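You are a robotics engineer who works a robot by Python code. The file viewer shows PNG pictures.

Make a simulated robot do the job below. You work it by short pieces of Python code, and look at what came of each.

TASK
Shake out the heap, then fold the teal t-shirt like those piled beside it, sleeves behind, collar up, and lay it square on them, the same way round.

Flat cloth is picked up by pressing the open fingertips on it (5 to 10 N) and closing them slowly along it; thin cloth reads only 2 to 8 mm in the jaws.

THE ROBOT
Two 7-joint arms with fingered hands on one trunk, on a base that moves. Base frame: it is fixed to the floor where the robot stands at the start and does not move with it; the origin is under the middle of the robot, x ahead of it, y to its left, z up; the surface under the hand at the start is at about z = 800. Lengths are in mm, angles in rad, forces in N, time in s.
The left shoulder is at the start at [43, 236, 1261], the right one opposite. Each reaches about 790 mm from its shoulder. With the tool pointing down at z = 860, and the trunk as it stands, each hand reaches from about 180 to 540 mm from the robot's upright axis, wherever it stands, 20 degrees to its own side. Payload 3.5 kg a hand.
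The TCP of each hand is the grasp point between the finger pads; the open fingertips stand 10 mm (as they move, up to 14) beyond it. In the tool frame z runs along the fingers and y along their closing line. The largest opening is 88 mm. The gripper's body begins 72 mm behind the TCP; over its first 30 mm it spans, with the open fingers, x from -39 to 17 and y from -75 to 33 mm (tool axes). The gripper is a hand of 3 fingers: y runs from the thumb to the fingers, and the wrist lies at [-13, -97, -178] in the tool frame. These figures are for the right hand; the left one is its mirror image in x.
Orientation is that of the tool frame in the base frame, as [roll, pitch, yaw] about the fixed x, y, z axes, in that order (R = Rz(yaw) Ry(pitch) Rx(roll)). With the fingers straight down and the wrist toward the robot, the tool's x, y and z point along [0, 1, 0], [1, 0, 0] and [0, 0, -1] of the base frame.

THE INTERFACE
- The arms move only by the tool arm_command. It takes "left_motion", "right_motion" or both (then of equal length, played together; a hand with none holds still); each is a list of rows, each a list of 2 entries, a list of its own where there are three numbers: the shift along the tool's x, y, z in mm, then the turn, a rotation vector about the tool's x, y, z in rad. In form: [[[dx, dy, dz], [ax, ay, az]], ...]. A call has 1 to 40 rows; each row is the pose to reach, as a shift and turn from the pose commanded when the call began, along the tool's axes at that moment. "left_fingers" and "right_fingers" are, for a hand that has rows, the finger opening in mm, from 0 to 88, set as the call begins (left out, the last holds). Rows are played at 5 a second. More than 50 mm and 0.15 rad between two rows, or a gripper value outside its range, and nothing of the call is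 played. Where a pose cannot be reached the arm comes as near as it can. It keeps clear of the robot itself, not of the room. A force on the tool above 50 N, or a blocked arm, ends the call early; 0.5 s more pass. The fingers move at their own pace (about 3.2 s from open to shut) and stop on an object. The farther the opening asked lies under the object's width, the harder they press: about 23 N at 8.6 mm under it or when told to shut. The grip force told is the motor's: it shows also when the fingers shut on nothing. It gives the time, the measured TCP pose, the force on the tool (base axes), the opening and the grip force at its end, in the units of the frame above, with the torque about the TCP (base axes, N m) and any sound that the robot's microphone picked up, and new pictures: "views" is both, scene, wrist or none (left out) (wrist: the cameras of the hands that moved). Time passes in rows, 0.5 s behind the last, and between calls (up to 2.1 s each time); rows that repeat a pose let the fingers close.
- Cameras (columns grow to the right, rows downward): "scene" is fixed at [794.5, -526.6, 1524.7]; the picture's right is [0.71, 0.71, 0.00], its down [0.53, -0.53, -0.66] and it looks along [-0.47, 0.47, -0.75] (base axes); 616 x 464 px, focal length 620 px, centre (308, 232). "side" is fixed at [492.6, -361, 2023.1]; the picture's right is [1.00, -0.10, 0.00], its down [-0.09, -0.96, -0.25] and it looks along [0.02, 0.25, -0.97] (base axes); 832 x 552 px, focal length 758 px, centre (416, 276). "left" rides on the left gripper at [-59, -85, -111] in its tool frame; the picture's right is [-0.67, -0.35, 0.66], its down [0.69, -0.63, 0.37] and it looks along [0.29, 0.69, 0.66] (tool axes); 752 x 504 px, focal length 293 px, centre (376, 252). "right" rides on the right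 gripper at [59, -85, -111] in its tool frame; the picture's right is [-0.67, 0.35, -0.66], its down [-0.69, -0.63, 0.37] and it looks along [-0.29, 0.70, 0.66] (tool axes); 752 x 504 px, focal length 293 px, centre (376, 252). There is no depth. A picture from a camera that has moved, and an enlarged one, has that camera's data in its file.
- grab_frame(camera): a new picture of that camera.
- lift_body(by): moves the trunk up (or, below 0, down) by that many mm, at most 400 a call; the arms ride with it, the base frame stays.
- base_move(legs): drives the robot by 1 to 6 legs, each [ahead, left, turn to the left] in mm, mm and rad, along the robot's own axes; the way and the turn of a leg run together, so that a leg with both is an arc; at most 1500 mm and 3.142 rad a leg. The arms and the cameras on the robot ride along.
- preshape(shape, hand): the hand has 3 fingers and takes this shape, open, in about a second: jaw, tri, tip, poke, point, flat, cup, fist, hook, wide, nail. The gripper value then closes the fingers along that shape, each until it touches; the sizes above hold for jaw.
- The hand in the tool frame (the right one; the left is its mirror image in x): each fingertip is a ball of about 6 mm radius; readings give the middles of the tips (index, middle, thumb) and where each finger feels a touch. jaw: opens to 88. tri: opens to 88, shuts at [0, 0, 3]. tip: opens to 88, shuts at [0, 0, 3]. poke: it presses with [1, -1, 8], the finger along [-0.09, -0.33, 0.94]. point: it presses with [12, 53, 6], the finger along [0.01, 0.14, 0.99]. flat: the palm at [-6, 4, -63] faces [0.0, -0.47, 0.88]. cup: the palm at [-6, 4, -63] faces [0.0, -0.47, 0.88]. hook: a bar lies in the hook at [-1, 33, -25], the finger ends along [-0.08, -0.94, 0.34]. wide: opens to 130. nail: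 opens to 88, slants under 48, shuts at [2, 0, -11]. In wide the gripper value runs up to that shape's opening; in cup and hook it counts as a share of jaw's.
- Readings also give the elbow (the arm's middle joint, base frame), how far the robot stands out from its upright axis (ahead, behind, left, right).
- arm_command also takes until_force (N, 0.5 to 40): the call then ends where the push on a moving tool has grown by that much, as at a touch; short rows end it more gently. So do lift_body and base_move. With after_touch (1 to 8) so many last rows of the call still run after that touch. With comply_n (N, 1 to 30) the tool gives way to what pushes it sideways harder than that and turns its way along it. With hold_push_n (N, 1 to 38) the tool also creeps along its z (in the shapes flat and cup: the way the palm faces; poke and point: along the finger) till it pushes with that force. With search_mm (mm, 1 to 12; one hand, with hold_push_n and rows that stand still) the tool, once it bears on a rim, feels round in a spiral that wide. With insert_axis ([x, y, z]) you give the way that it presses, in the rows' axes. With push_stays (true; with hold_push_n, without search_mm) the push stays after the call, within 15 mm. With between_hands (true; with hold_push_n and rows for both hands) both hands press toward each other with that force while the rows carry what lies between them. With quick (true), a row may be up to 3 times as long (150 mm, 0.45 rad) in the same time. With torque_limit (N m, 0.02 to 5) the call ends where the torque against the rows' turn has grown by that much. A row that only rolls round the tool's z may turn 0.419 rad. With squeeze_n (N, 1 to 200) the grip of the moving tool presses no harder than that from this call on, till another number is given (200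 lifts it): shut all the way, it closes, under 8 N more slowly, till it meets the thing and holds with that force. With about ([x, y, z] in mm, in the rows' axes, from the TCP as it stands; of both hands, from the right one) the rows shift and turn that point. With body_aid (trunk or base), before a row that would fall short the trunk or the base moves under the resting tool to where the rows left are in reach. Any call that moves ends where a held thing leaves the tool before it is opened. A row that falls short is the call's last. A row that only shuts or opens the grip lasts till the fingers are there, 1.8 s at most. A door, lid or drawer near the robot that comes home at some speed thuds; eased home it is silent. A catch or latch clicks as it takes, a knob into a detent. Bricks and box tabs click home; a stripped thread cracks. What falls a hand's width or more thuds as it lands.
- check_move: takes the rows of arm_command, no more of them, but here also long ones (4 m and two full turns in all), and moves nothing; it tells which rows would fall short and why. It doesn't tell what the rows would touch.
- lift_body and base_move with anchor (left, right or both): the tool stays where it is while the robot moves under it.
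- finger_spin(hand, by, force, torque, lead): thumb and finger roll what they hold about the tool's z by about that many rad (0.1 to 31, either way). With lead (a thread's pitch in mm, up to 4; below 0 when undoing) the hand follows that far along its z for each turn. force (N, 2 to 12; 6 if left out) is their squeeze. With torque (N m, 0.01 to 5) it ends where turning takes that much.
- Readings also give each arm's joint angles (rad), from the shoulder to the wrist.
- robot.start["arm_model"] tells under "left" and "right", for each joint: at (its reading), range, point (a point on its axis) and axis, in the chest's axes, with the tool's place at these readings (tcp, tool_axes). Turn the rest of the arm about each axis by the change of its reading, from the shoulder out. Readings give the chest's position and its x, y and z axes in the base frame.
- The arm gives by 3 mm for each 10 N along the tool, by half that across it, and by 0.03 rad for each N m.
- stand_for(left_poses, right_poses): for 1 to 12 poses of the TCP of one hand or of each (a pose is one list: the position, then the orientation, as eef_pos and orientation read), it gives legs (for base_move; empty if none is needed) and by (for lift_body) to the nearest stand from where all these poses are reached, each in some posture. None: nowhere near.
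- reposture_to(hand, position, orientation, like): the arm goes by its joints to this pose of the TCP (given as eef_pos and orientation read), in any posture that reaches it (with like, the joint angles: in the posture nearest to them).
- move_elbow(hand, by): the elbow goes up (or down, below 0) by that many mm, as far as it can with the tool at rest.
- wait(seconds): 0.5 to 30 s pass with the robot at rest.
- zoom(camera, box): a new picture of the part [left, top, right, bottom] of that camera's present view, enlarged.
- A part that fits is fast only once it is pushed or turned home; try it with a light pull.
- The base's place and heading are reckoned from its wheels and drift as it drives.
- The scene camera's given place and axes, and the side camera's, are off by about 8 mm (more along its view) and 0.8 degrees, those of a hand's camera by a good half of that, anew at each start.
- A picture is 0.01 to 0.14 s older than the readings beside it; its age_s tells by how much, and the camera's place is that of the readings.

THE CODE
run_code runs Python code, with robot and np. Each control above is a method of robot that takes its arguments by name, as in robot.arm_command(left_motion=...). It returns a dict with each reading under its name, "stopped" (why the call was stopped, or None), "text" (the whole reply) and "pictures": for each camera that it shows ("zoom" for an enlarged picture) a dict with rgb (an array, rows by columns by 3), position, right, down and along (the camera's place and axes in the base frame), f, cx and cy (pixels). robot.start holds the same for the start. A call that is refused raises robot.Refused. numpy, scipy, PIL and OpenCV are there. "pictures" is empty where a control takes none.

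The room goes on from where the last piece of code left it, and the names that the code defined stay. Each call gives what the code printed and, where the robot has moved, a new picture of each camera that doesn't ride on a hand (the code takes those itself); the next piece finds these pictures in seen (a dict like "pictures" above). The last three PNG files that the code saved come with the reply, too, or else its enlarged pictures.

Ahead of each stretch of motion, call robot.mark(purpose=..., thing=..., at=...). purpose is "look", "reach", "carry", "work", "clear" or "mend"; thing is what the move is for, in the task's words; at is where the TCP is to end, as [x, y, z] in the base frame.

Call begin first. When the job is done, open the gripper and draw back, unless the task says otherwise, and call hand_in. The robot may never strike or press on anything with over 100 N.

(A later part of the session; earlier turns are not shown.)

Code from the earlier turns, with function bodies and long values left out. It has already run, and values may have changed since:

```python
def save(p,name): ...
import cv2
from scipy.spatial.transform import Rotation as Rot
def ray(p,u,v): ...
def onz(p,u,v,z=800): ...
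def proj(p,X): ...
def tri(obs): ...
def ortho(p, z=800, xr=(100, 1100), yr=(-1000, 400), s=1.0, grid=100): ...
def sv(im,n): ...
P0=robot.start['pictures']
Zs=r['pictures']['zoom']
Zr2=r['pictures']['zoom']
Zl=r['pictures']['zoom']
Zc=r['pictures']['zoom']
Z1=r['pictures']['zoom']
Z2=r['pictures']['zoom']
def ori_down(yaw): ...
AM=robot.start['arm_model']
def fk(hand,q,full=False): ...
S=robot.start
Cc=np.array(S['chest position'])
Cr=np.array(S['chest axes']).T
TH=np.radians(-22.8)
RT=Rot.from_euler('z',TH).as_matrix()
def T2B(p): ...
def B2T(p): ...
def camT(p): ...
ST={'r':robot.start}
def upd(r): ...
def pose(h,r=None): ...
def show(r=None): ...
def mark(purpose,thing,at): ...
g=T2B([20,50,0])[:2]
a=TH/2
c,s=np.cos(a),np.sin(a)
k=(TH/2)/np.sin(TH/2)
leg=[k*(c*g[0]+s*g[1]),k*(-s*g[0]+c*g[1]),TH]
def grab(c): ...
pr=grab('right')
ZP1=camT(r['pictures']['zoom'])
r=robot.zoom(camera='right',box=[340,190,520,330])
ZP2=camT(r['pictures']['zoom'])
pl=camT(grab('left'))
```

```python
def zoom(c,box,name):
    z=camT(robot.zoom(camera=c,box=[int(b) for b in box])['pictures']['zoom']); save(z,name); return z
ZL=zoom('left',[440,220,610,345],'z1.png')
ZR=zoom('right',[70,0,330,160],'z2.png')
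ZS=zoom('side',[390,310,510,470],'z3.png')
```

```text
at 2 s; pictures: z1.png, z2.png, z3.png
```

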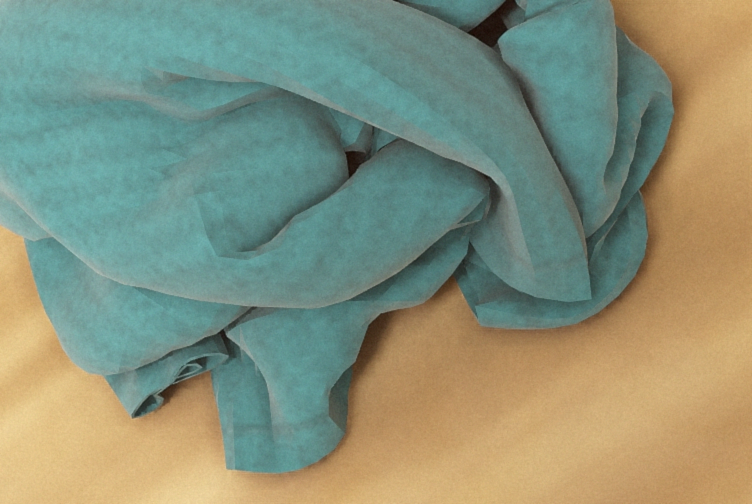

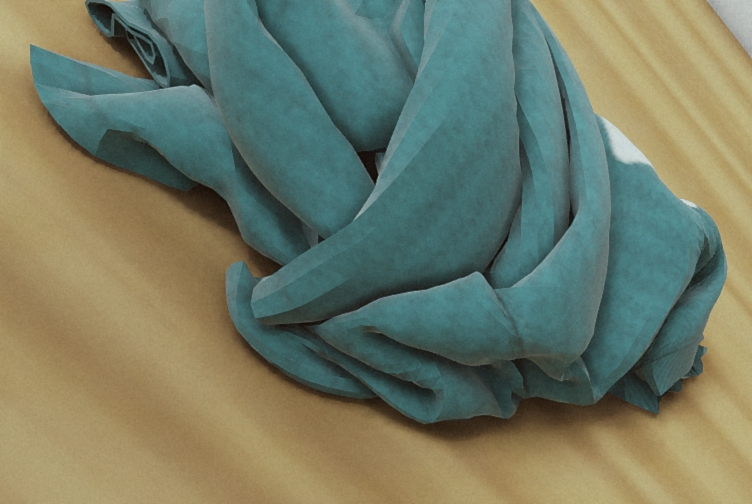

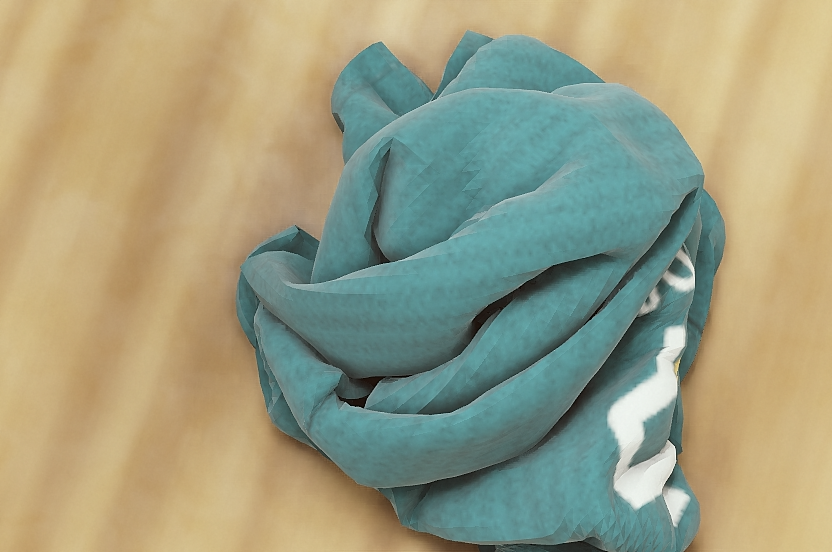

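```python
print('corner',tri([(ZL,590,300),(ZR,256,321)]))
print('flap',tri([(ZL,227,470),(ZR,31,45)]),tri([(ZL,227,470),(ZR,31,45),(ZS,381,41)]))
print('roll',tri([(ZL,133,418),(ZR,88,3)]))
print('under',tri([(ZL,480,326),(ZR,241,261)]),tri([(ZL,480,326),(ZR,241,261),(ZS,296,226)]))
print('seam',tri([(ZL,498,42),(ZR,480,272)]),tri([(ZL,498,42),(ZR,480,272),(ZS,343,374)]))
print('kink',tri([(ZL,500,180),(ZS,305,288)]),tri([(ZR,358,218),(ZS,305,288)]))
print('corner vs right start',tri([(camT(Zr2),222,355),(ZL,590,300),(ZR,256,321),(camT(Zl),724,411)]))
X=tri([(ZL,590,300),(ZR,256,321)])[0]
print(proj(ZS,X))
```

```text
corner (array([536.27941284,  -7.00866088, 806.71745935]), [np.float64(6.2605218640245415), np.float64(6.260521864024652)])
flap (array([564.77235024, 118.39096682, 800.07402504]), [np.float64(6.77290931468451), np.float64(6.772909314684582)]) (array([559.37453642, 105.69814642, 810.48194299]), [np.float64(9.48077949522904), np.float64(11.11087955069532), np.float64(13.30021450439944)])
roll (array([602.77662587, 136.09066147, 798.80586939]), [np.float64(6.347755918597262), np.float64(6.347755918597257)])
under (array([553.38077745,  19.89296935, 803.1706768 ]), [np.float64(3.5634526346113766), np.float64(3.5634526346114956)]) (array([549.12864928,  10.814457  , 810.09928717]), [np.float64(8.43954326884423), np.float64(7.8358880168800695), np.float64(13.260297471392416)])
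seam (array([598.05261401, -43.69642346, 855.31957017]), [np.float64(4.25275646432907), np.float64(4.252756464328883)]) (array([591.973221  , -51.29724557, 861.2228869 ]), [np.float64(8.706069498942918), np.float64(7.913511559985204), np.float64(12.866330443954467)])
kink (array([566.2451029 , -24.37373563, 851.25658556]), [np.float64(8.58244417193008), np.float64(8.582444171930014)]) (array([558.32902859, -24.05621397, 864.54400198]), [np.float64(10.784006278318355), np.float64(10.784006278318369)])
corner vs right start (array([535.17510502, -10.24523334, 807.36624458]), [np.float64(6.708266669498904), np.float64(6.056269489464986), np.float64(7.720556319840579), np.float64(5.727178229711995)])
(array([265.87363169, 227.66419316]), np.float64(1214.6050657075969))
at 2 s; pictures: none, as the robot has not moved
```

```python
a=ortho(ZL,z=803,xr=(480,680),yr=(-80,180),s=2.5,grid=20)
b=ortho(ZR,z=803,xr=(480,680),yr=(-80,180),s=2.5,grid=20)
c=ortho(ZS,z=803,xr=(480,680),yr=(-80,180),s=2.5,grid=20)
sv(np.hstack([a,c]),'z1.png'); sv(b,'z2.png')
```

```text
at 2 s; pictures: z1.png, z2.png
```

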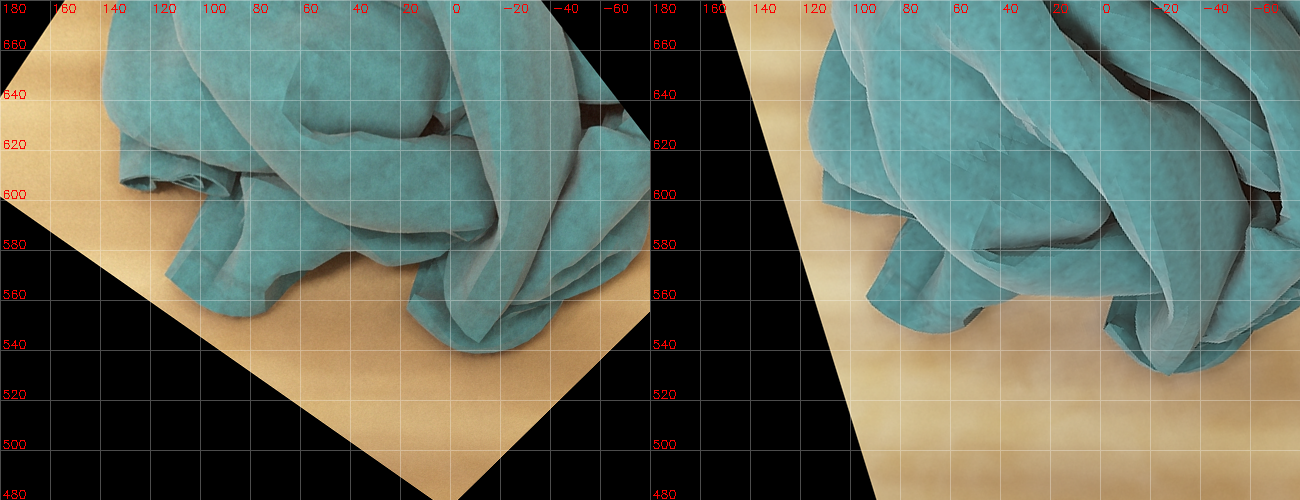

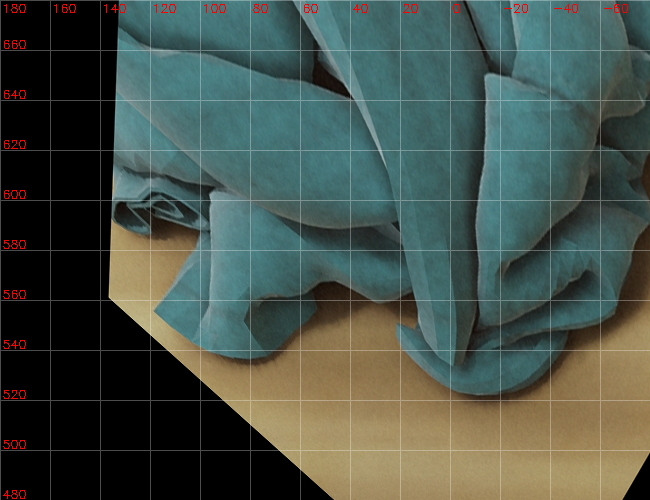

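```python
from scipy.interpolate import CubicSpline, PchipInterpolator
from scipy.spatial.transform import Slerp, RotationSpline
RD=np.array([[0,1,0],[1,0,0],[0,0,-1]],float).T
def ori(yaw=0,pitch=0,roll=0):
    # degrees; yaw about up; pitch>0 tips the fingers forward (along tool y); roll>0 tips them to the left
    return (Rot.from_euler('z',yaw,degrees=True)*Rot.from_euler('y',-pitch,degrees=True)*Rot.from_euler('x',roll,degrees=True)).as_matrix()@RD
def plan(paths,v=42,w=0.13,ease=True,n=None):
    # paths: {hand:[(p,R),...]} same number of waypoints; start pose is added
    hs=list(paths); W={}
    for h in hs:
        p0,R0=pose(h); L=[(p0,R0)]
        for p,R in paths[h]: L.append((np.array(p,float),L[-1][1] if R is None else R))
        W[h]=L
    m=len(W[hs[0]]); seg=[]
    for i in range(1,m):
        seg.append(max(max(np.linalg.norm(W[h][i][0]-W[h][i-1][0])/v,Rot.from_matrix(W[h][i-1][1].T@W[h][i][1]).magnitude()/w,0.05) for h in hs))
    t=np.r_[0,np.cumsum(seg)]; F={}
    for h in hs:
        P=np.array([x[0] for x in W[h]]); Rs=Rot.from_matrix(np.array([x[1] for x in W[h]]))
        F[h]=(PchipInterpolator(t,P) if m>2 else (lambda s,P=P:P[0]+np.outer(np.atleast_1d(s)/t[-1],P[1]-P[0])),Slerp(t,Rs))
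    s=np.linspace(0,t[-1],600); c=np.zeros(599)
    for h in hs:
        P=F[h][0](s);Rs=F[h][1](s)
        c=np.maximum(c,np.maximum(np.linalg.norm(np.diff(P,axis=0),axis=1)/v,(Rs[:-1].inv()*Rs[1:]).magnitude()/w))
    C=np.r_[0,np.cumsum(c+1e-9)]
    N=n or max(1,int(np.ceil(C[-1]+(1.0 if ease and C[-1]>1.5 else 0))))
    sp=np.ones(N)
    if ease and N>=3: sp[0]=sp[-1]=0.5
    ss=np.clip(np.interp(np.cumsum(sp)/sp.sum()*C[-1],C,s),0,t[-1])
    return {h:list(zip(F[h][0](ss),F[h][1](ss).as_matrix())) for h in hs}
def rows(h,L):
    p0,R0=pose(h)
    return [[[float(x) for x in R0.T@(np.array(p)-p0)],[float(x) for x in Rot.from_matrix(R0.T@R).as_rotvec()]] for p,R in L]
def kw(tr): return {h+'_motion':rows(h,L) for h,L in tr.items()}
def chk(tr):
    t=robot.check_move(**kw(tr))['text']; 
    return ' | '.join(l for l in t.split('\n') if 'fingertips at' not in l)
def run(tr,**k):
    r=upd(robot.arm_command(**kw(tr),**k)); return r
def go(left=None,right=None,v=42,w=0.13,hold=0,test=True,**k):
    tr=plan({h:x for h,x in [('left',left),('right',right)] if x},v,w)
    for h in tr: tr[h]+= [tr[h][-1]]*hold
    if test:
        c=chk(tr)
        if 'fall short' in c: print('NOT MOVED:',c); return None
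    r=run(tr,**k); show(); return r
G=np.array([560,102,805])
for yaw in [-45,0,25,45]:
    print(yaw,chk(plan({'left':[(G+[0,0,80],ori(yaw)),(G,None)]})))
for z,pit,yaw in [(1300,0,0),(1400,30,0),(1500,45,0),(1550,60,0),(1600,90,0),(1550,60,-30),(1650,70,-20)]:
    print(z,pit,yaw,chk(plan({'left':[([560,60,z],ori(yaw,pit))]})))
```

```text
-45 every row is in reach
0 every row is in reach
25 every row is in reach
45 every row is in reach
1300 0 0 every row is in reach
1400 30 0 every row is in reach
1500 45 0 every row is in reach
1550 60 0 every row is in reach
1600 90 0 every row is in reach
1550 60 -30 every row is in reach
1650 70 -20 every row is in reach
at 2 s; pictures: scene, side
```

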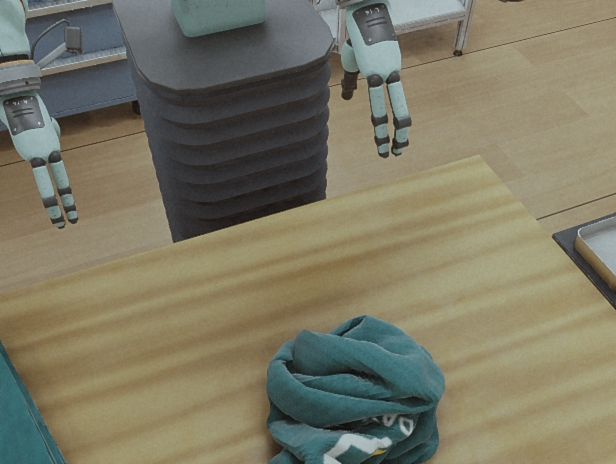

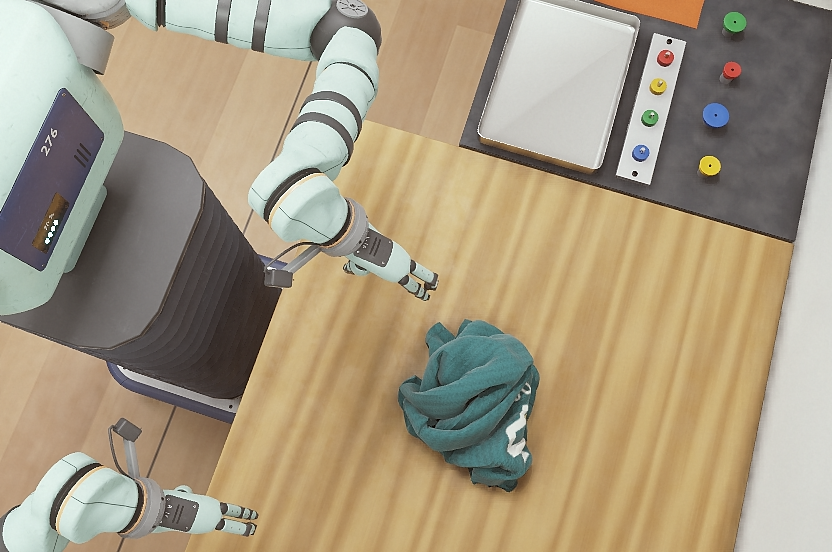

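```python
def tips(h,r=None):
    r=r or ST['r']; p,R=pose(h,r); return np.array(r[h+'_fingertips'])@R.T+p
CAL=[]
def snap(tag,hands=('left','right'),cams=('side','scene')):
    out={}
    for c in cams:
        full=camT(grab(c))
        for h in hands:
            T=tips(h); uv,_=proj(full,T.mean(0)); H,Wd=full['rgb'].shape[:2]
            if 0<uv[0]<Wd and 0<uv[1]<H:
                b=[max(0,uv[0]-75),max(0,uv[1]-55),min(Wd,uv[0]+75),min(H,uv[1]+55)]
                z=camT(robot.zoom(camera=c,box=[int(x) for x in b])['pictures']['zoom'])
                out[(c,h)]=(z,T)
    CAL.append((tag,out)); return out
def drawpts(z,X,col=(255,0,0),rad=None):
    im=np.ascontiguousarray(np.asarray(z['rgb']).astype(np.uint8))
    uv,w=proj(z,np.atleast_2d(X))
    for (a,b),d in zip(uv,w):
        if d>0: cv2.circle(im,(int(round(a)),int(round(b))),int(rad or z['f']*6/d),col,1,cv2.LINE_AA)
    return im
snap('pose1')
mark('reach','corner of the teal t-shirt',[558,104,850])
go(left=[([545,104,930],ori(22)),([558,104,850],ori(25))],left_fingers=58)
o=snap('pose2',hands=('left',))
pl=camT(grab('left')); PL2=pl; sv(drawpts(pl,tips('left')),'left.png')
sv(drawpts(*o[('side','left')]),'z1.png'); sv(drawpts(*o[('scene','left')]),'z2.png')
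```

```text
t 3.8 stopped None
left [558.3 105.6 849.3] z [-0.  0. -1.] y [ 0.91  0.42 -0.  ] F [ 1.2  2.8 -0.1] w 59.5 gf 0.1 q [ 0.94  0.29 -1.1   1.25  0.8  -1.72  2.1 ] elb [ 303.  309. 1079.]
right [ 365.8 -247.5 1025.8] z [-0.  0. -1.] y [ 1.    0.01 -0.  ] F [-0.2  0.8 -0.3] w 87.7 gf 0.1 q [ 0.06  1.    0.    2.52  1.37 -1.93  1.39] elb [  81. -444. 1087.]
base [15.8 49.8] 0.2 chest [   6.   48. 1250.] tilt 2.7 trunk [-325.0, 129.0] out [590.0, 250.0, 330.0, 570.0]
at 4 s; pictures: scene, side, left.png, z1.png, z2.png
```

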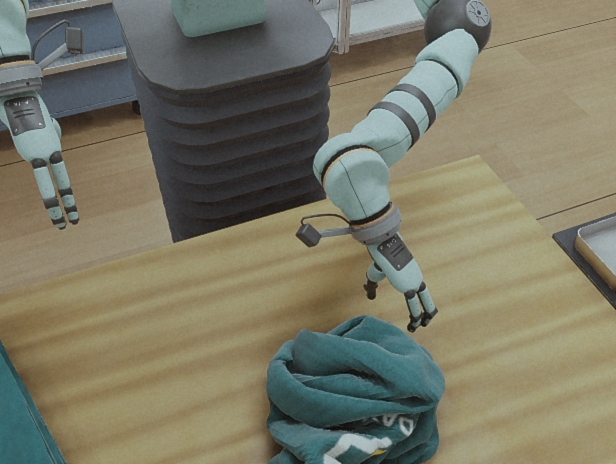

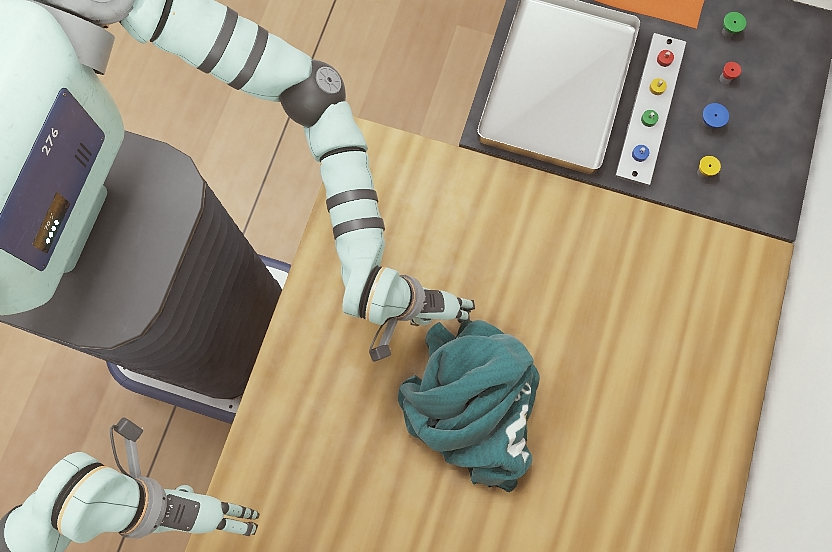

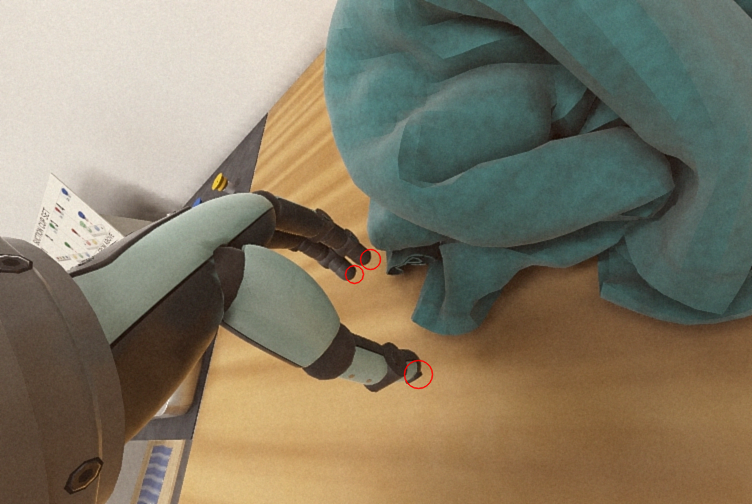

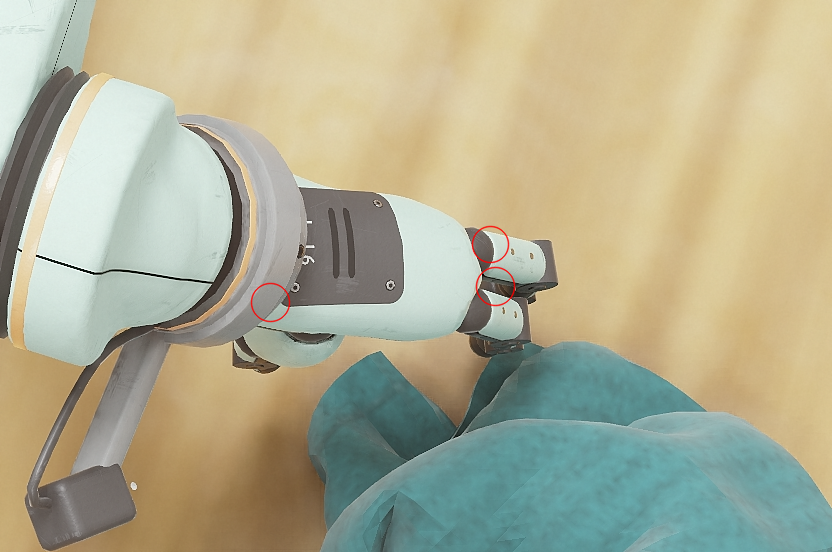

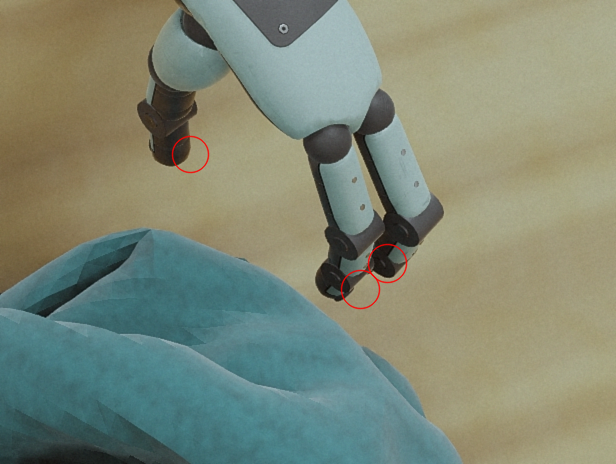

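```python
o1=CAL[0][1]
ims=[cv2.resize(drawpts(*o1[k]),(616,440)) if False else drawpts(*o1[k]) for k in o1]
print(list(o1),[i.shape for i in ims])
d={k:i for k,i in zip(o1,ims)}
sv(np.hstack([d[('side','left')],d[('side','right')]]),'z1.png')
sv(np.hstack([d[('scene','left')],d[('scene','right')]]),'z2.png')
A1=camT(robot.zoom(camera='side',box=[330,100,400,146])['pictures']['zoom'])
A2=camT(robot.zoom(camera='side',box=[755,215,825,261])['pictures']['zoom'])
sv(np.hstack([A1['rgb'],A2['rgb']]).astype(np.uint8),'z3.png')
```

```text
[('side', 'left'), ('side', 'right'), ('scene', 'left'), ('scene', 'right')] [(552, 832, 3), (552, 832, 3), (464, 616, 3), (464, 616, 3)]
at 4 s; pictures: z1.png, z2.png, z3.png
```

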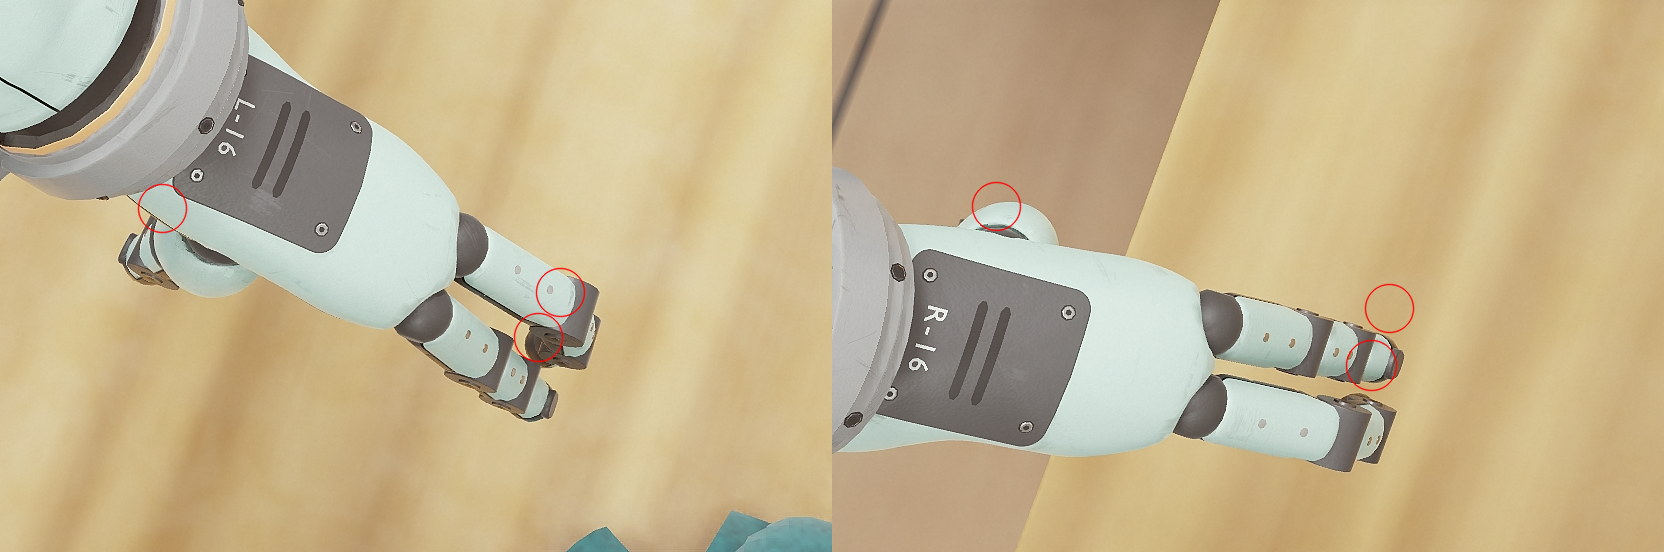

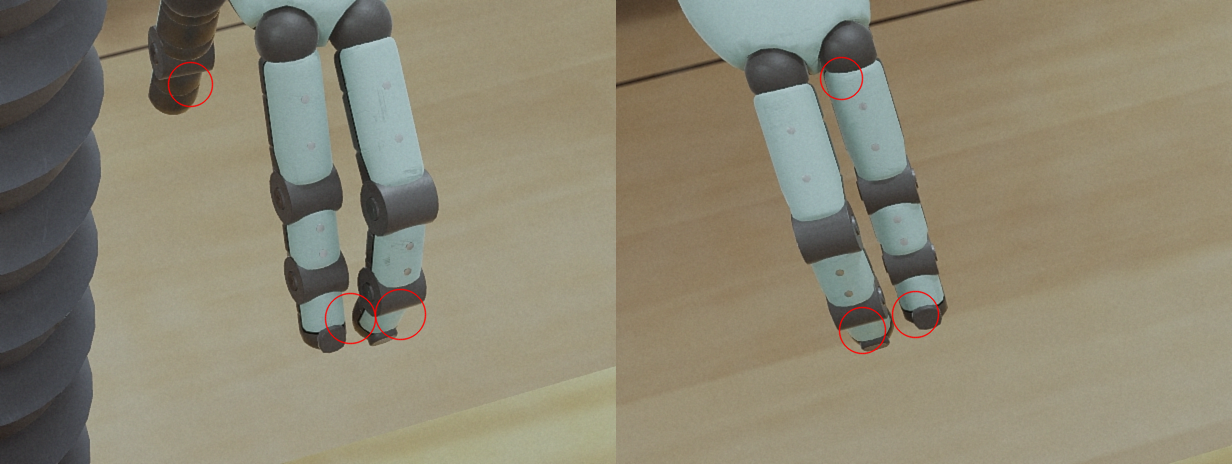

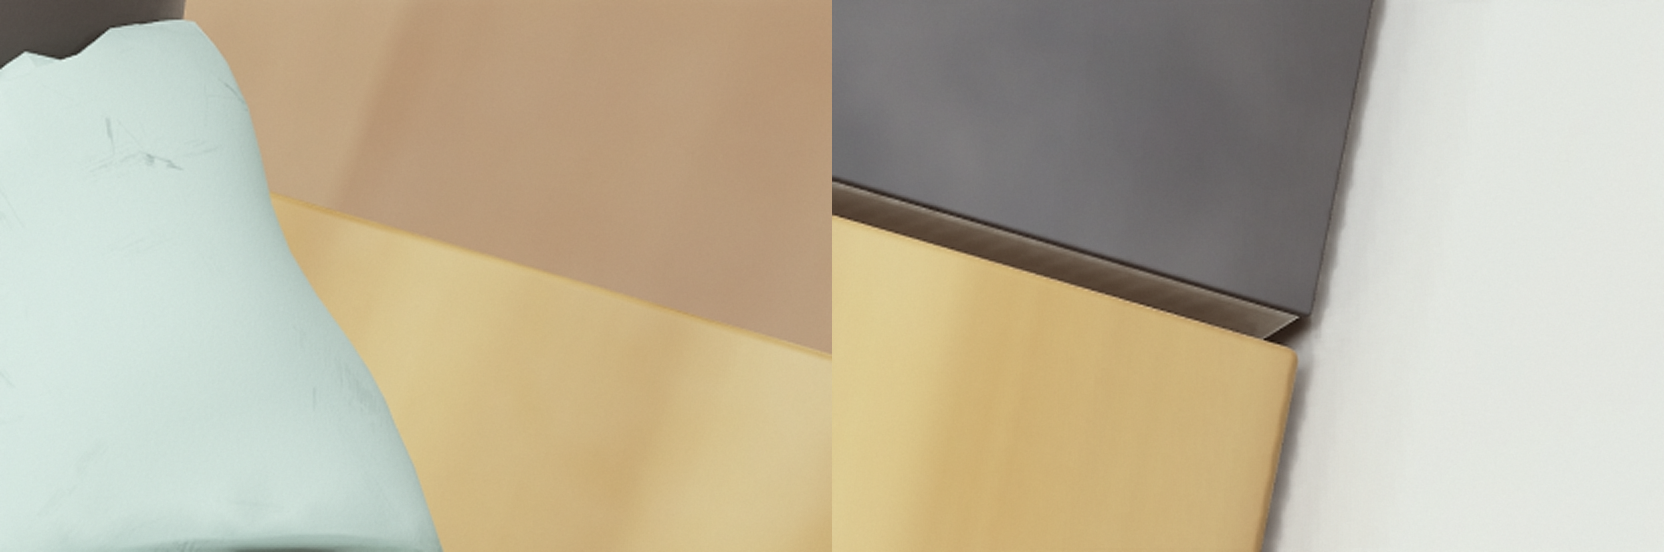

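```python
A3=zoom('scene',[440,130,520,190],'z1.png')
A4=zoom('left',[330,220,500,400],'z2.png')
A5=zoom('left',[180,90,330,230],'z3.png')
```

```text
at 4 s; pictures: z1.png, z2.png, z3.png
```

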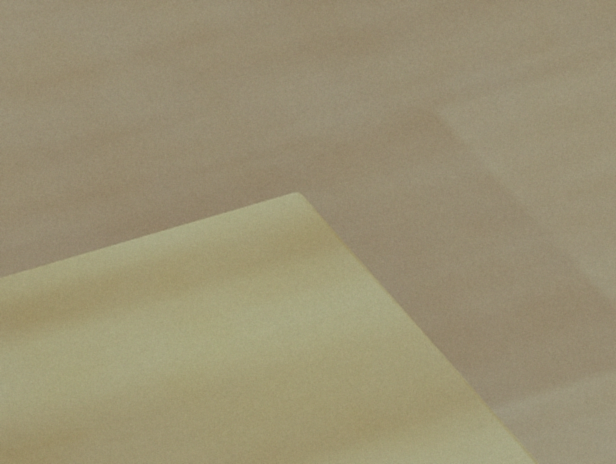

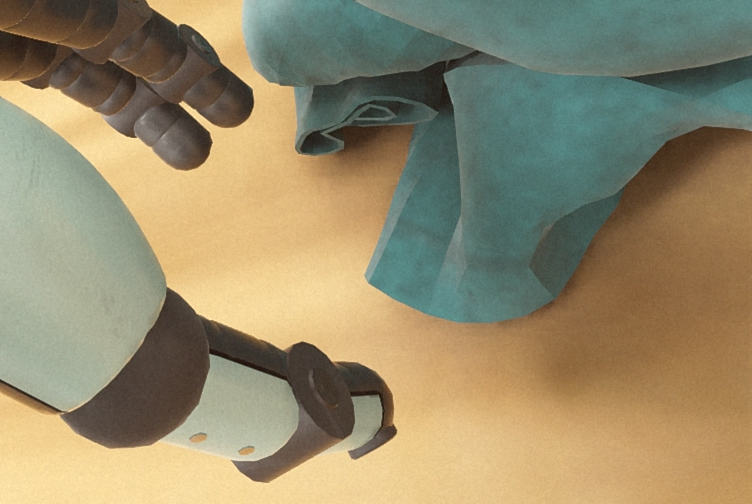

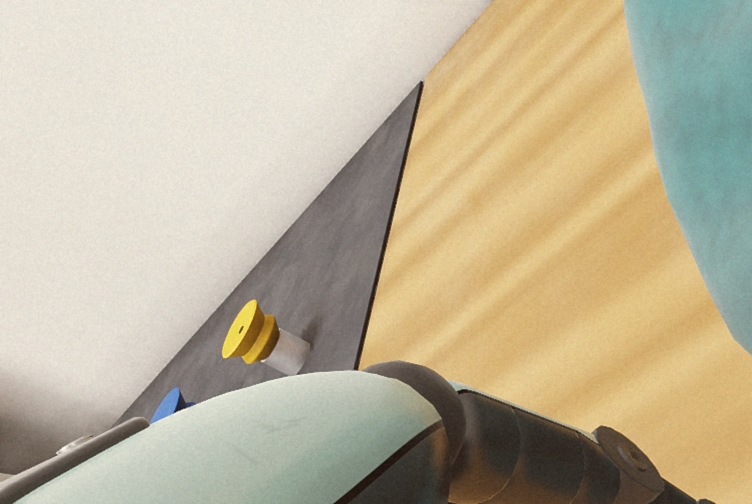

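```python
from scipy.optimize import least_squares
o2=CAL[1][1]
cT=camT
S0={k:cT(v) for k,v in P0.items()}
# observation: (picture, camera name, at-start flag, u, v)
PTS={
'corner':[(cT(Zr2),'right',1,222,355),(ZL,'left',0,590,300),(ZR,'right',0,256,321),(cT(Zl),'left',1,724,411)],
'flap':[(cT(Zs),'side',0,331,47),(cT(Zr2),'right',1,146,122),(cT(Zl),'left',1,418,470),(ZL,'left',0,227,470),(ZR,'right',0,31,45),(ZS,'side',0,381,41),(A4,'left',0,365,276)],
'roll':[(cT(Zr2),'right',1,198,92),(cT(Zl),'left',1,365,436),(ZL,'left',0,133,418),(A4,'left',0,297,152),(ZS,'side',0,468,31)],
'under':[(ZL,'left',0,480,326),(ZR,'right',0,241,261),(ZS,'side',0,296,226),(PL2,'left',0,600,297),(cT(Zl),'left',1,627,421)],
'apex':[(cT(Zr2),'right',1,318,115),(cT(Zc),'scene',0,340,32),(ZS,'side',0,390,136),(o2[('scene','left')][0],'scene',0,148,230)],
'seam':[(ZL,'left',0,498,42),(ZR,'right',0,480,272),(cT(Zr2),'right',1,415,349),(ZS,'side',0,343,374),(cT(Zc),'scene',0,128,163)],
'FL':[(A3,'scene',0,299,190),(S0['side'],'side',0,363.5,120),(S0['left'],'left',1,419.5,494)],
'BL':[(A2,'side',0,467,348),(A5,'left',0,423,82),(S0['left'],'left',1,379,134),(S0['right'],'right',1,358,33)],
'yel':[(A5,'left',0,241,329),(S0['side'],'side',0,709.5,165.5),(S0['left'],'left',1,352,186)],
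}
KN=[]
def kn(o,key,i,u,v): KN.append((o[key][0],key[0],o[key][1][i],u,v))
kn(o1,('side','left'),0,527,397); kn(o1,('side','left'),1,550,345); kn(o1,('side','left'),2,145,257)
kn(o1,('side','right'),0,1377-832,359); kn(o1,('side','right'),1,1357-832,417)
kn(o1,('scene','left'),0,323,327); kn(o1,('scene','left'),1,376,320); kn(o1,('scene','left'),2,171,92)
kn(o1,('scene','right'),0,924-616,305); kn(o1,('scene','right'),1,870-616,325)
kn(o2,('scene','left'),0,334,282); kn(o2,('scene','left'),1,385,260); kn(o2,('scene','left'),2,171,148)
kn(o2,('side','left'),0,488,338); kn(o2,('side','left'),2,252,352)
T2=o2[('side','left')][1]
KN+= [(A4,'left',T2[0],228,101),(A4,'left',T2[1],186,144),(A4,'left',T2[2],355,405)]
T1r=o1[('side','right')][1]
KN+= [(ZP2,'right',T1r[0],214,222),(ZP2,'right',T1r[1],267,280)]
CN=['side','scene','left','right']
def corr(p,c,x):
    i=CN.index(c); R=np.array([p['right'],p['down'],p['along']]).T
    R2=R@Rot.from_rotvec(x[6*i:6*i+3]).as_matrix(); q=dict(p)
    q['position']=np.array(p['position'])+R@x[6*i+3:6*i+6]; q['right'],q['down'],q['along']=R2.T
    return q
names=list(PTS)
def res(x,verbose=False):
    out=[]; b=x[24:27]; X=x[27:].reshape(-1,3)
    for n,Xi in zip(names,X):
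        for p,c,st,u,v in PTS[n]:
            Y=Xi if not st else Rot.from_euler('z',b[2]).apply(Xi)+[b[0],b[1],0]
            q=corr(p,c,x); uv,w=proj(q,Y); e=(uv-[u,v])*w/q['f']
            sg=1.0+w*0.0015
            out+=list(e/sg)
            if verbose: print(n,c,st,np.round(e,1))
    for p,c,Y,u,v in KN:
        q=corr(p,c,x); uv,w=proj(q,Y); e=(uv-[u,v])*w/q['f']; out+=list(e/1.5)
        if verbose: print('tip',c,np.round(e,1))
    for i,c in enumerate(CN):
        k=1 if i<2 else 0.55
        out+=list(x[6*i:6*i+3]/np.radians(0.6*k))+list(x[6*i+3:6*i+6]/(np.array([6,6,10])*k))
    out+=[b[0]/4,b[1]/4,b[2]/0.007,(X[names.index('FL')][2]-X[names.index('BL')][2])/1.0]
    return np.array(out)
x0=np.r_[np.zeros(27),np.concatenate([tri([(p,u,v) for p,c,s,u,v in PTS[n]])[0] for n in names])]
sol=least_squares(res,x0,loss='soft_l1'); XC=sol.x
res(XC,True)
for i,c in enumerate(CN): print(c,np.round(np.degrees(XC[6*i:6*i+3]),2),np.round(XC[6*i+3:6*i+6],1))
print(XC[24:27]); 
for n,X in zip(names,XC[27:].reshape(-1,3)): print(n,np.round(X,1))
```

```text
corner right 1 [ 0.3 -0.3]
corner left 0 [0.4 0.2]
corner right 0 [ 0.9 -0.3]
corner left 1 [-0.1  0.9]
flap side 0 [1.  0.5]
flap right 1 [-0.1 -0.1]
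flap left 1 [0.3 0.6]
flap left 0 [0.  0.5]
flap right 0 [ 0.4 -0.1]
flap side 0 [-0.1  0.7]
flap left 0 [-0.3 -0.1]
roll right 1 [ 0.3 -0.1]
roll left 1 [0.3 0.8]
roll left 0 [-0.5  0.1]
roll left 0 [ 0.1 -0.3]
roll side 0 [-0.3  0.3]
under left 0 [-0.2 -0.1]
under right 0 [-5.   0.9]
under side 0 [-0.9 -0.8]
under left 0 [-0.1 -0.8]
under left 1 [ 0.3 -1.1]
apex right 1 [-0.1  0.4]
apex scene 0 [ 0.4 -0.8]
apex side 0 [0.8 1.2]
apex scene 0 [ 0.4 -0.3]
seam left 0 [ 0.3 -0.7]
seam right 0 [-0.6  0. ]
seam right 1 [-0.3 -0.7]
seam side 0 [0.6 0.6]
seam scene 0 [-0.4  0.3]
FL scene 0 [0.5 0.5]
FL side 0 [-26.5  -6.9]
FL left 1 [ 0.7 -0.8]
BL side 0 [-2.9 -3.2]
BL left 0 [ 1.1 -0.6]
BL left 1 [-2.5  0.3]
BL right 1 [1.4 0.7]
yel left 0 [ 0.  -0.3]
yel side 0 [-0.1  0.5]
yel left 1 [-0.3  0.5]
tip side [ 0.1 -1.5]
tip side [-0.2  0.3]
tip side [2.  0.9]
tip side [-1.  -0.1]
tip side [-0.6 -0.3]
tip scene [ 0.9 -0.6]
tip scene [-0.1  0.2]
tip scene [0.6 0.8]
tip scene [-0.8  1. ]
tip scene [-0.3 -0.3]
tip scene [ 1. -0.]
tip scene [-6.8 -1.4]
tip scene [0.3 0.3]
tip side [0.  0.3]
tip side [3.7 0.5]
tip left [0.  0.6]
tip left [0.1 0.1]
tip left [-0.2  0.9]
tip right [0.2 0.1]
tip right [ 0.2 -0.9]
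side [ 0.67 -0.16 -0.29] [ 5.2 -2.3 -3.7]
scene [ 0.02 -0.   -0.23] [  4.1   0.8 -14.8]
left [-0.03  0.25  0.04] [ 3.8  1.3 -4.7]
right [-0.17  0.41  0.12] [ 1.5 -5.6  5. ]
[-0.60133344 -1.01965776 -0.00150066]
corner [529.9 -13.9 820.9]
flap [559.3 108.5 811.4]
roll [596.9 126.3 809.2]
under [546.1  13.8 813.3]
apex [579.1  52.  894.8]
seam [589.4 -49.3 866.7]
FL [295.3 417.7 802.3]
BL [1087.6  422.   802.3]
yel [916.2 499.1 835.1]
at 4 s; pictures: none, as the robot has not moved
```

```python
def cam(c): return corr(camT(grab(c)),c,XC)
def zoom(c,box,name=None):
    z=corr(camT(robot.zoom(camera=c,box=[int(b) for b in box])['pictures']['zoom']),c,XC)
    if name: save(z,name)
    return z
def opts(im,pts,xr,yr,s,col=(255,0,0),rad=6):
    for p in np.atleast_2d(pts): cv2.circle(im,(int((yr[1]-p[1])*s),int((xr[1]-p[0])*s)),int(max(2,rad*s)),col,1,cv2.LINE_AA)
    return im
xr,yr=(500,640),(20,180)
G=np.array([556,98,805]); Rg=ori(25)
tp=np.array(ST['r']['left_fingertips'])@Rg.T+G
sv(np.hstack([opts(ortho(corr(z,c,XC),z=811,xr=xr,yr=yr,s=3.5,grid=20),tp,xr,yr,3.5) for z,c in [(A4,'left'),(ZS,'side')]]),'z1.png')
```

```text
at 4 s; pictures: z1.png
```

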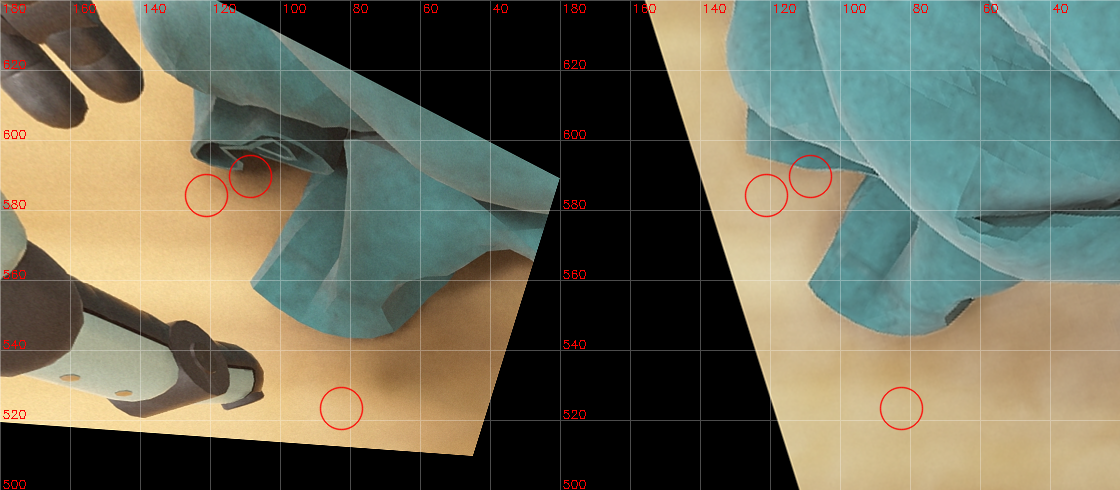

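```python
G=np.array([553,92,806])
mark('reach','corner of the teal t-shirt',G+[0,0,4])
go(left=[(G+[0,0,22],ori(17)),(G,ori(17))],v=15,left_fingers=50,until_force=6)
print(tips('left'))
pl=cam('left'); save(pl,'left.png')
```

```text
t 6.4 stopped stopped in row 5 (left hand): the force on the tool changed by as much as was asked; the commanded pose now lies on the row's line, as far along as the tool got
left [554.1  91.4 810.2] z [ 0.01 -0.   -1.  ] y [0.96 0.29 0.01] F [ 1.8 -0.9 -1.4] w 48.5 gf 0.1 q [ 0.92  0.26 -1.18  1.17  0.69 -1.48  1.96] elb [ 297.  303. 1070.]
right [ 366.1 -247.6 1025.7] z [-0.  0. -1.] y [ 1.    0.01 -0.  ] F [-0.4  1.  -0.6] w 87.7 gf 0.1 q [ 0.06  1.    0.    2.51  1.37 -1.93  1.39] elb [  81. -444. 1087.]
base [15.8 49.8] 0.2 chest [   6.   48. 1250.] tilt 2.7 trunk [-326.0, 129.0] out [590.0, 250.0, 320.0, 570.0]
[[585.63132081  96.02038527 807.72213695]
 [581.41498926 108.01421566 808.78071187]
 [524.23297772  81.33795849 807.89478893]]
at 6 s; pictures: scene, side, left.png
```

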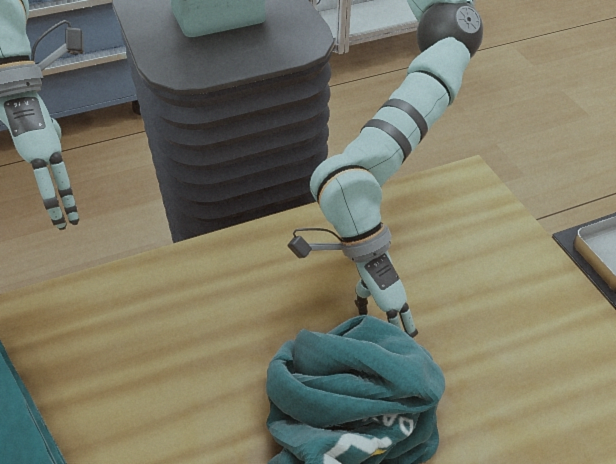

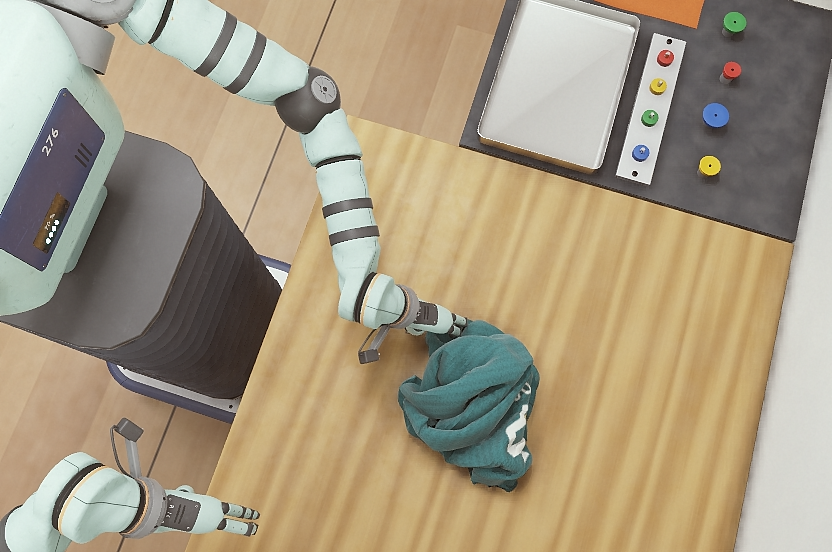

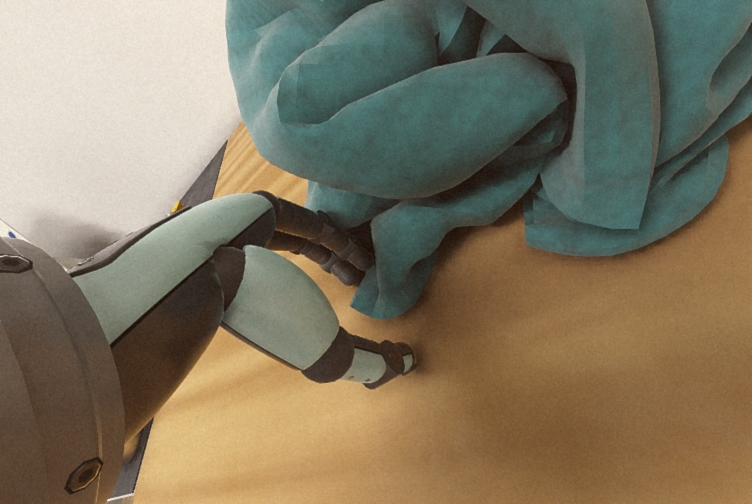

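```python
Z6=[[0,0,0],[0,0,0]]
mark('work','corner of the teal t-shirt',pose('left')[0])
r=upd(robot.arm_command(left_motion=[Z6]*9,left_fingers=0,hold_push_n=5)); show(); print(r['text'])
zoom('left',[300,200,500,380],'left.png');
```

```text
t 11.2 stopped None
left [554.   90.6 810.4] z [ 0.01 -0.   -1.  ] y [0.96 0.29 0.01] F [ 3.3 -0.4  3.5] w 0.0 gf 23.2 q [ 0.92  0.26 -1.18  1.16  0.69 -1.48  1.96] elb [ 296.  302. 1070.]
right [ 365.5 -247.7 1025.8] z [-0.  0. -1.] y [ 1.    0.01 -0.  ] F [-0.6  1.3 -0.3] w 87.7 gf 0.1 q [ 0.06  1.   -0.    2.51  1.37 -1.93  1.39] elb [  82. -444. 1087.]
base [15.8 49.8] 0.2 chest [   5.   47. 1250.] tilt 2.7 trunk [-326.0, 129.0] out [570.0, 250.0, 320.0, 570.0]
t: 11.2
left_eef_pos: [545.8, -131.1, 810.4]
left_orientation: [3.135, 0.005, 1.471]
left_contact_force: [2.9, -1.7, 3.5]
left_mean force: [3.04, -1.63, 5.01]
left_ft_torque: [0.0, 0.09, -0.09]
left_grip_width: 0.0
left_gripper_force: 23.2
left_shape: jaw
left_fingertips: [[-4.5, 4.1, 2.7], [10.0, 3.0, 4.3], [0.3, -7.3, 2.8]]
left_touch: [-, [6.3, 1.0, 11.1], [-1.4, -12.2, 11.4]]
left_joint angles: [0.923, 0.262, -1.183, 1.164, 0.686, -1.482, 1.962]
left_elbow: [390.0, 164.0, 1070.0]
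right_eef_pos: [241.0, -370.0, 1025.8]
right_orientation: [-3.138, -0.002, 1.178]
right_contact_force: [-0.1, 1.4, -0.3]
right_mean force: [-0.11, 1.41, -0.24]
right_ft_torque: [-0.18, 0.12, -0.16]
right_grip_width: 87.7
right_gripper_force: 0.1
right_shape: jaw
right_fingertips: [[4.8, 48.8, 2.7], [-8.8, 49.2, 2.6], [-0.8, -49.8, 1.8]]
right_joint angles: [0.065, 1.0, -0.002, 2.513, 1.367, -1.932, 1.388]
right_elbow: [-96.0, -441.0, 1087.0]
left joints allow a turn about the tool's z of: [1.047, -0.873]
trunk travel left (down, up): [-326.0, 129.0]
robot x, y, heading: [33.9, 39.8, -0.395]
stands out: [570.0, 250.0, 320.0, 570.0]
chest position: [23.0, 41.8, 1250.3]
chest axes: [[0.9217, -0.385, -0.047], [0.3855, 0.9227, 0.0014], [0.0428, -0.0195, 0.9989]]
at 11 s; pictures: scene, side, left.png
```

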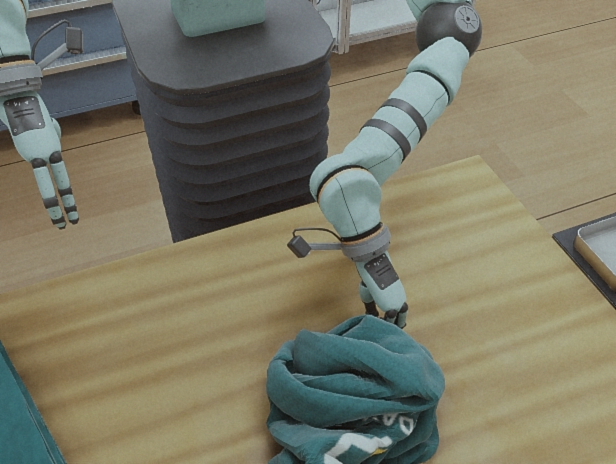

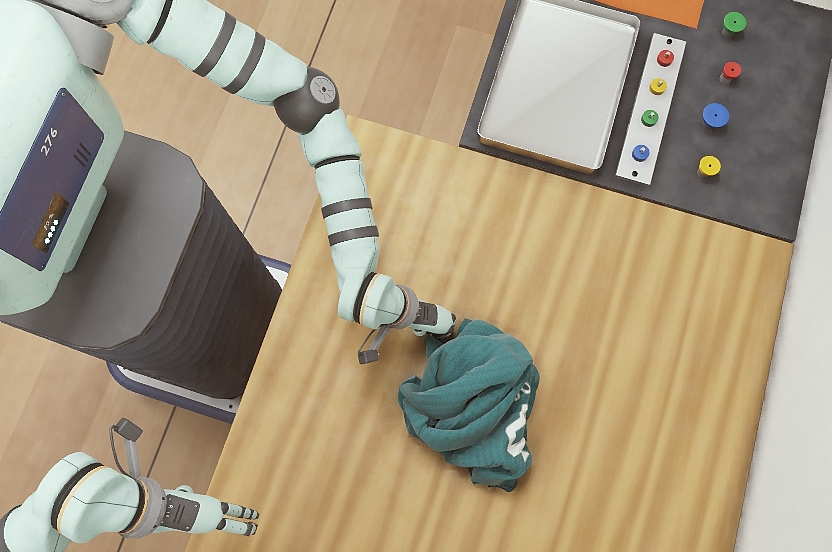

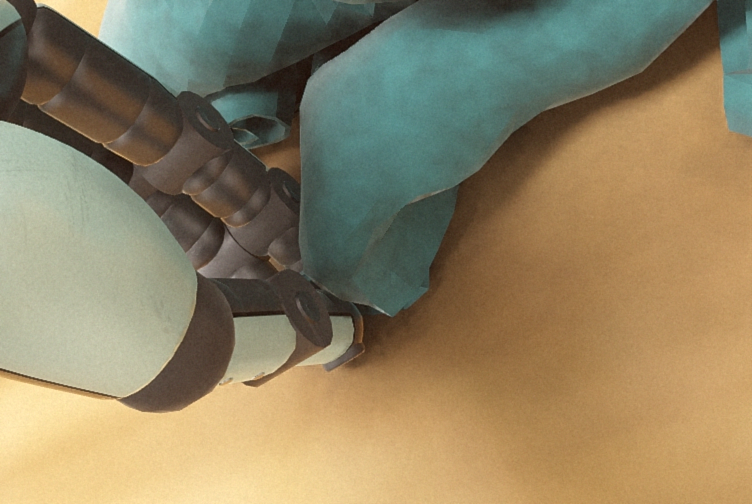

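```python
mark('work','shake out the heap',[550,100,920])
go(left=[([552,98,920],ori(10,5))],v=35)
save(cam('left'),'left.png')
```

```text
t 13.3 stopped None
left [551.1  99.8 918.7] z [ 0.08  0.02 -1.  ] y [0.98 0.17 0.08] F [ 2.   2.5 -0.9] w 0.0 gf 22.8 q [ 0.97  0.44 -1.08  1.57  0.84 -1.75  1.94] elb [ 309.  350. 1098.]
right [ 365.8 -247.5 1025.9] z [-0.  0. -1.] y [ 1.    0.01 -0.  ] F [-0.6  1.3 -0.2] w 87.7 gf 0.1 q [ 0.06  1.    0.    2.52  1.37 -1.93  1.39] elb [  81. -444. 1087.]
base [15.8 49.8] 0.2 chest [   6.   48. 1250.] tilt 2.7 trunk [-326.0, 129.0] out [560.0, 250.0, 370.0, 570.0]
at 13 s; pictures: scene, side, left.png
```

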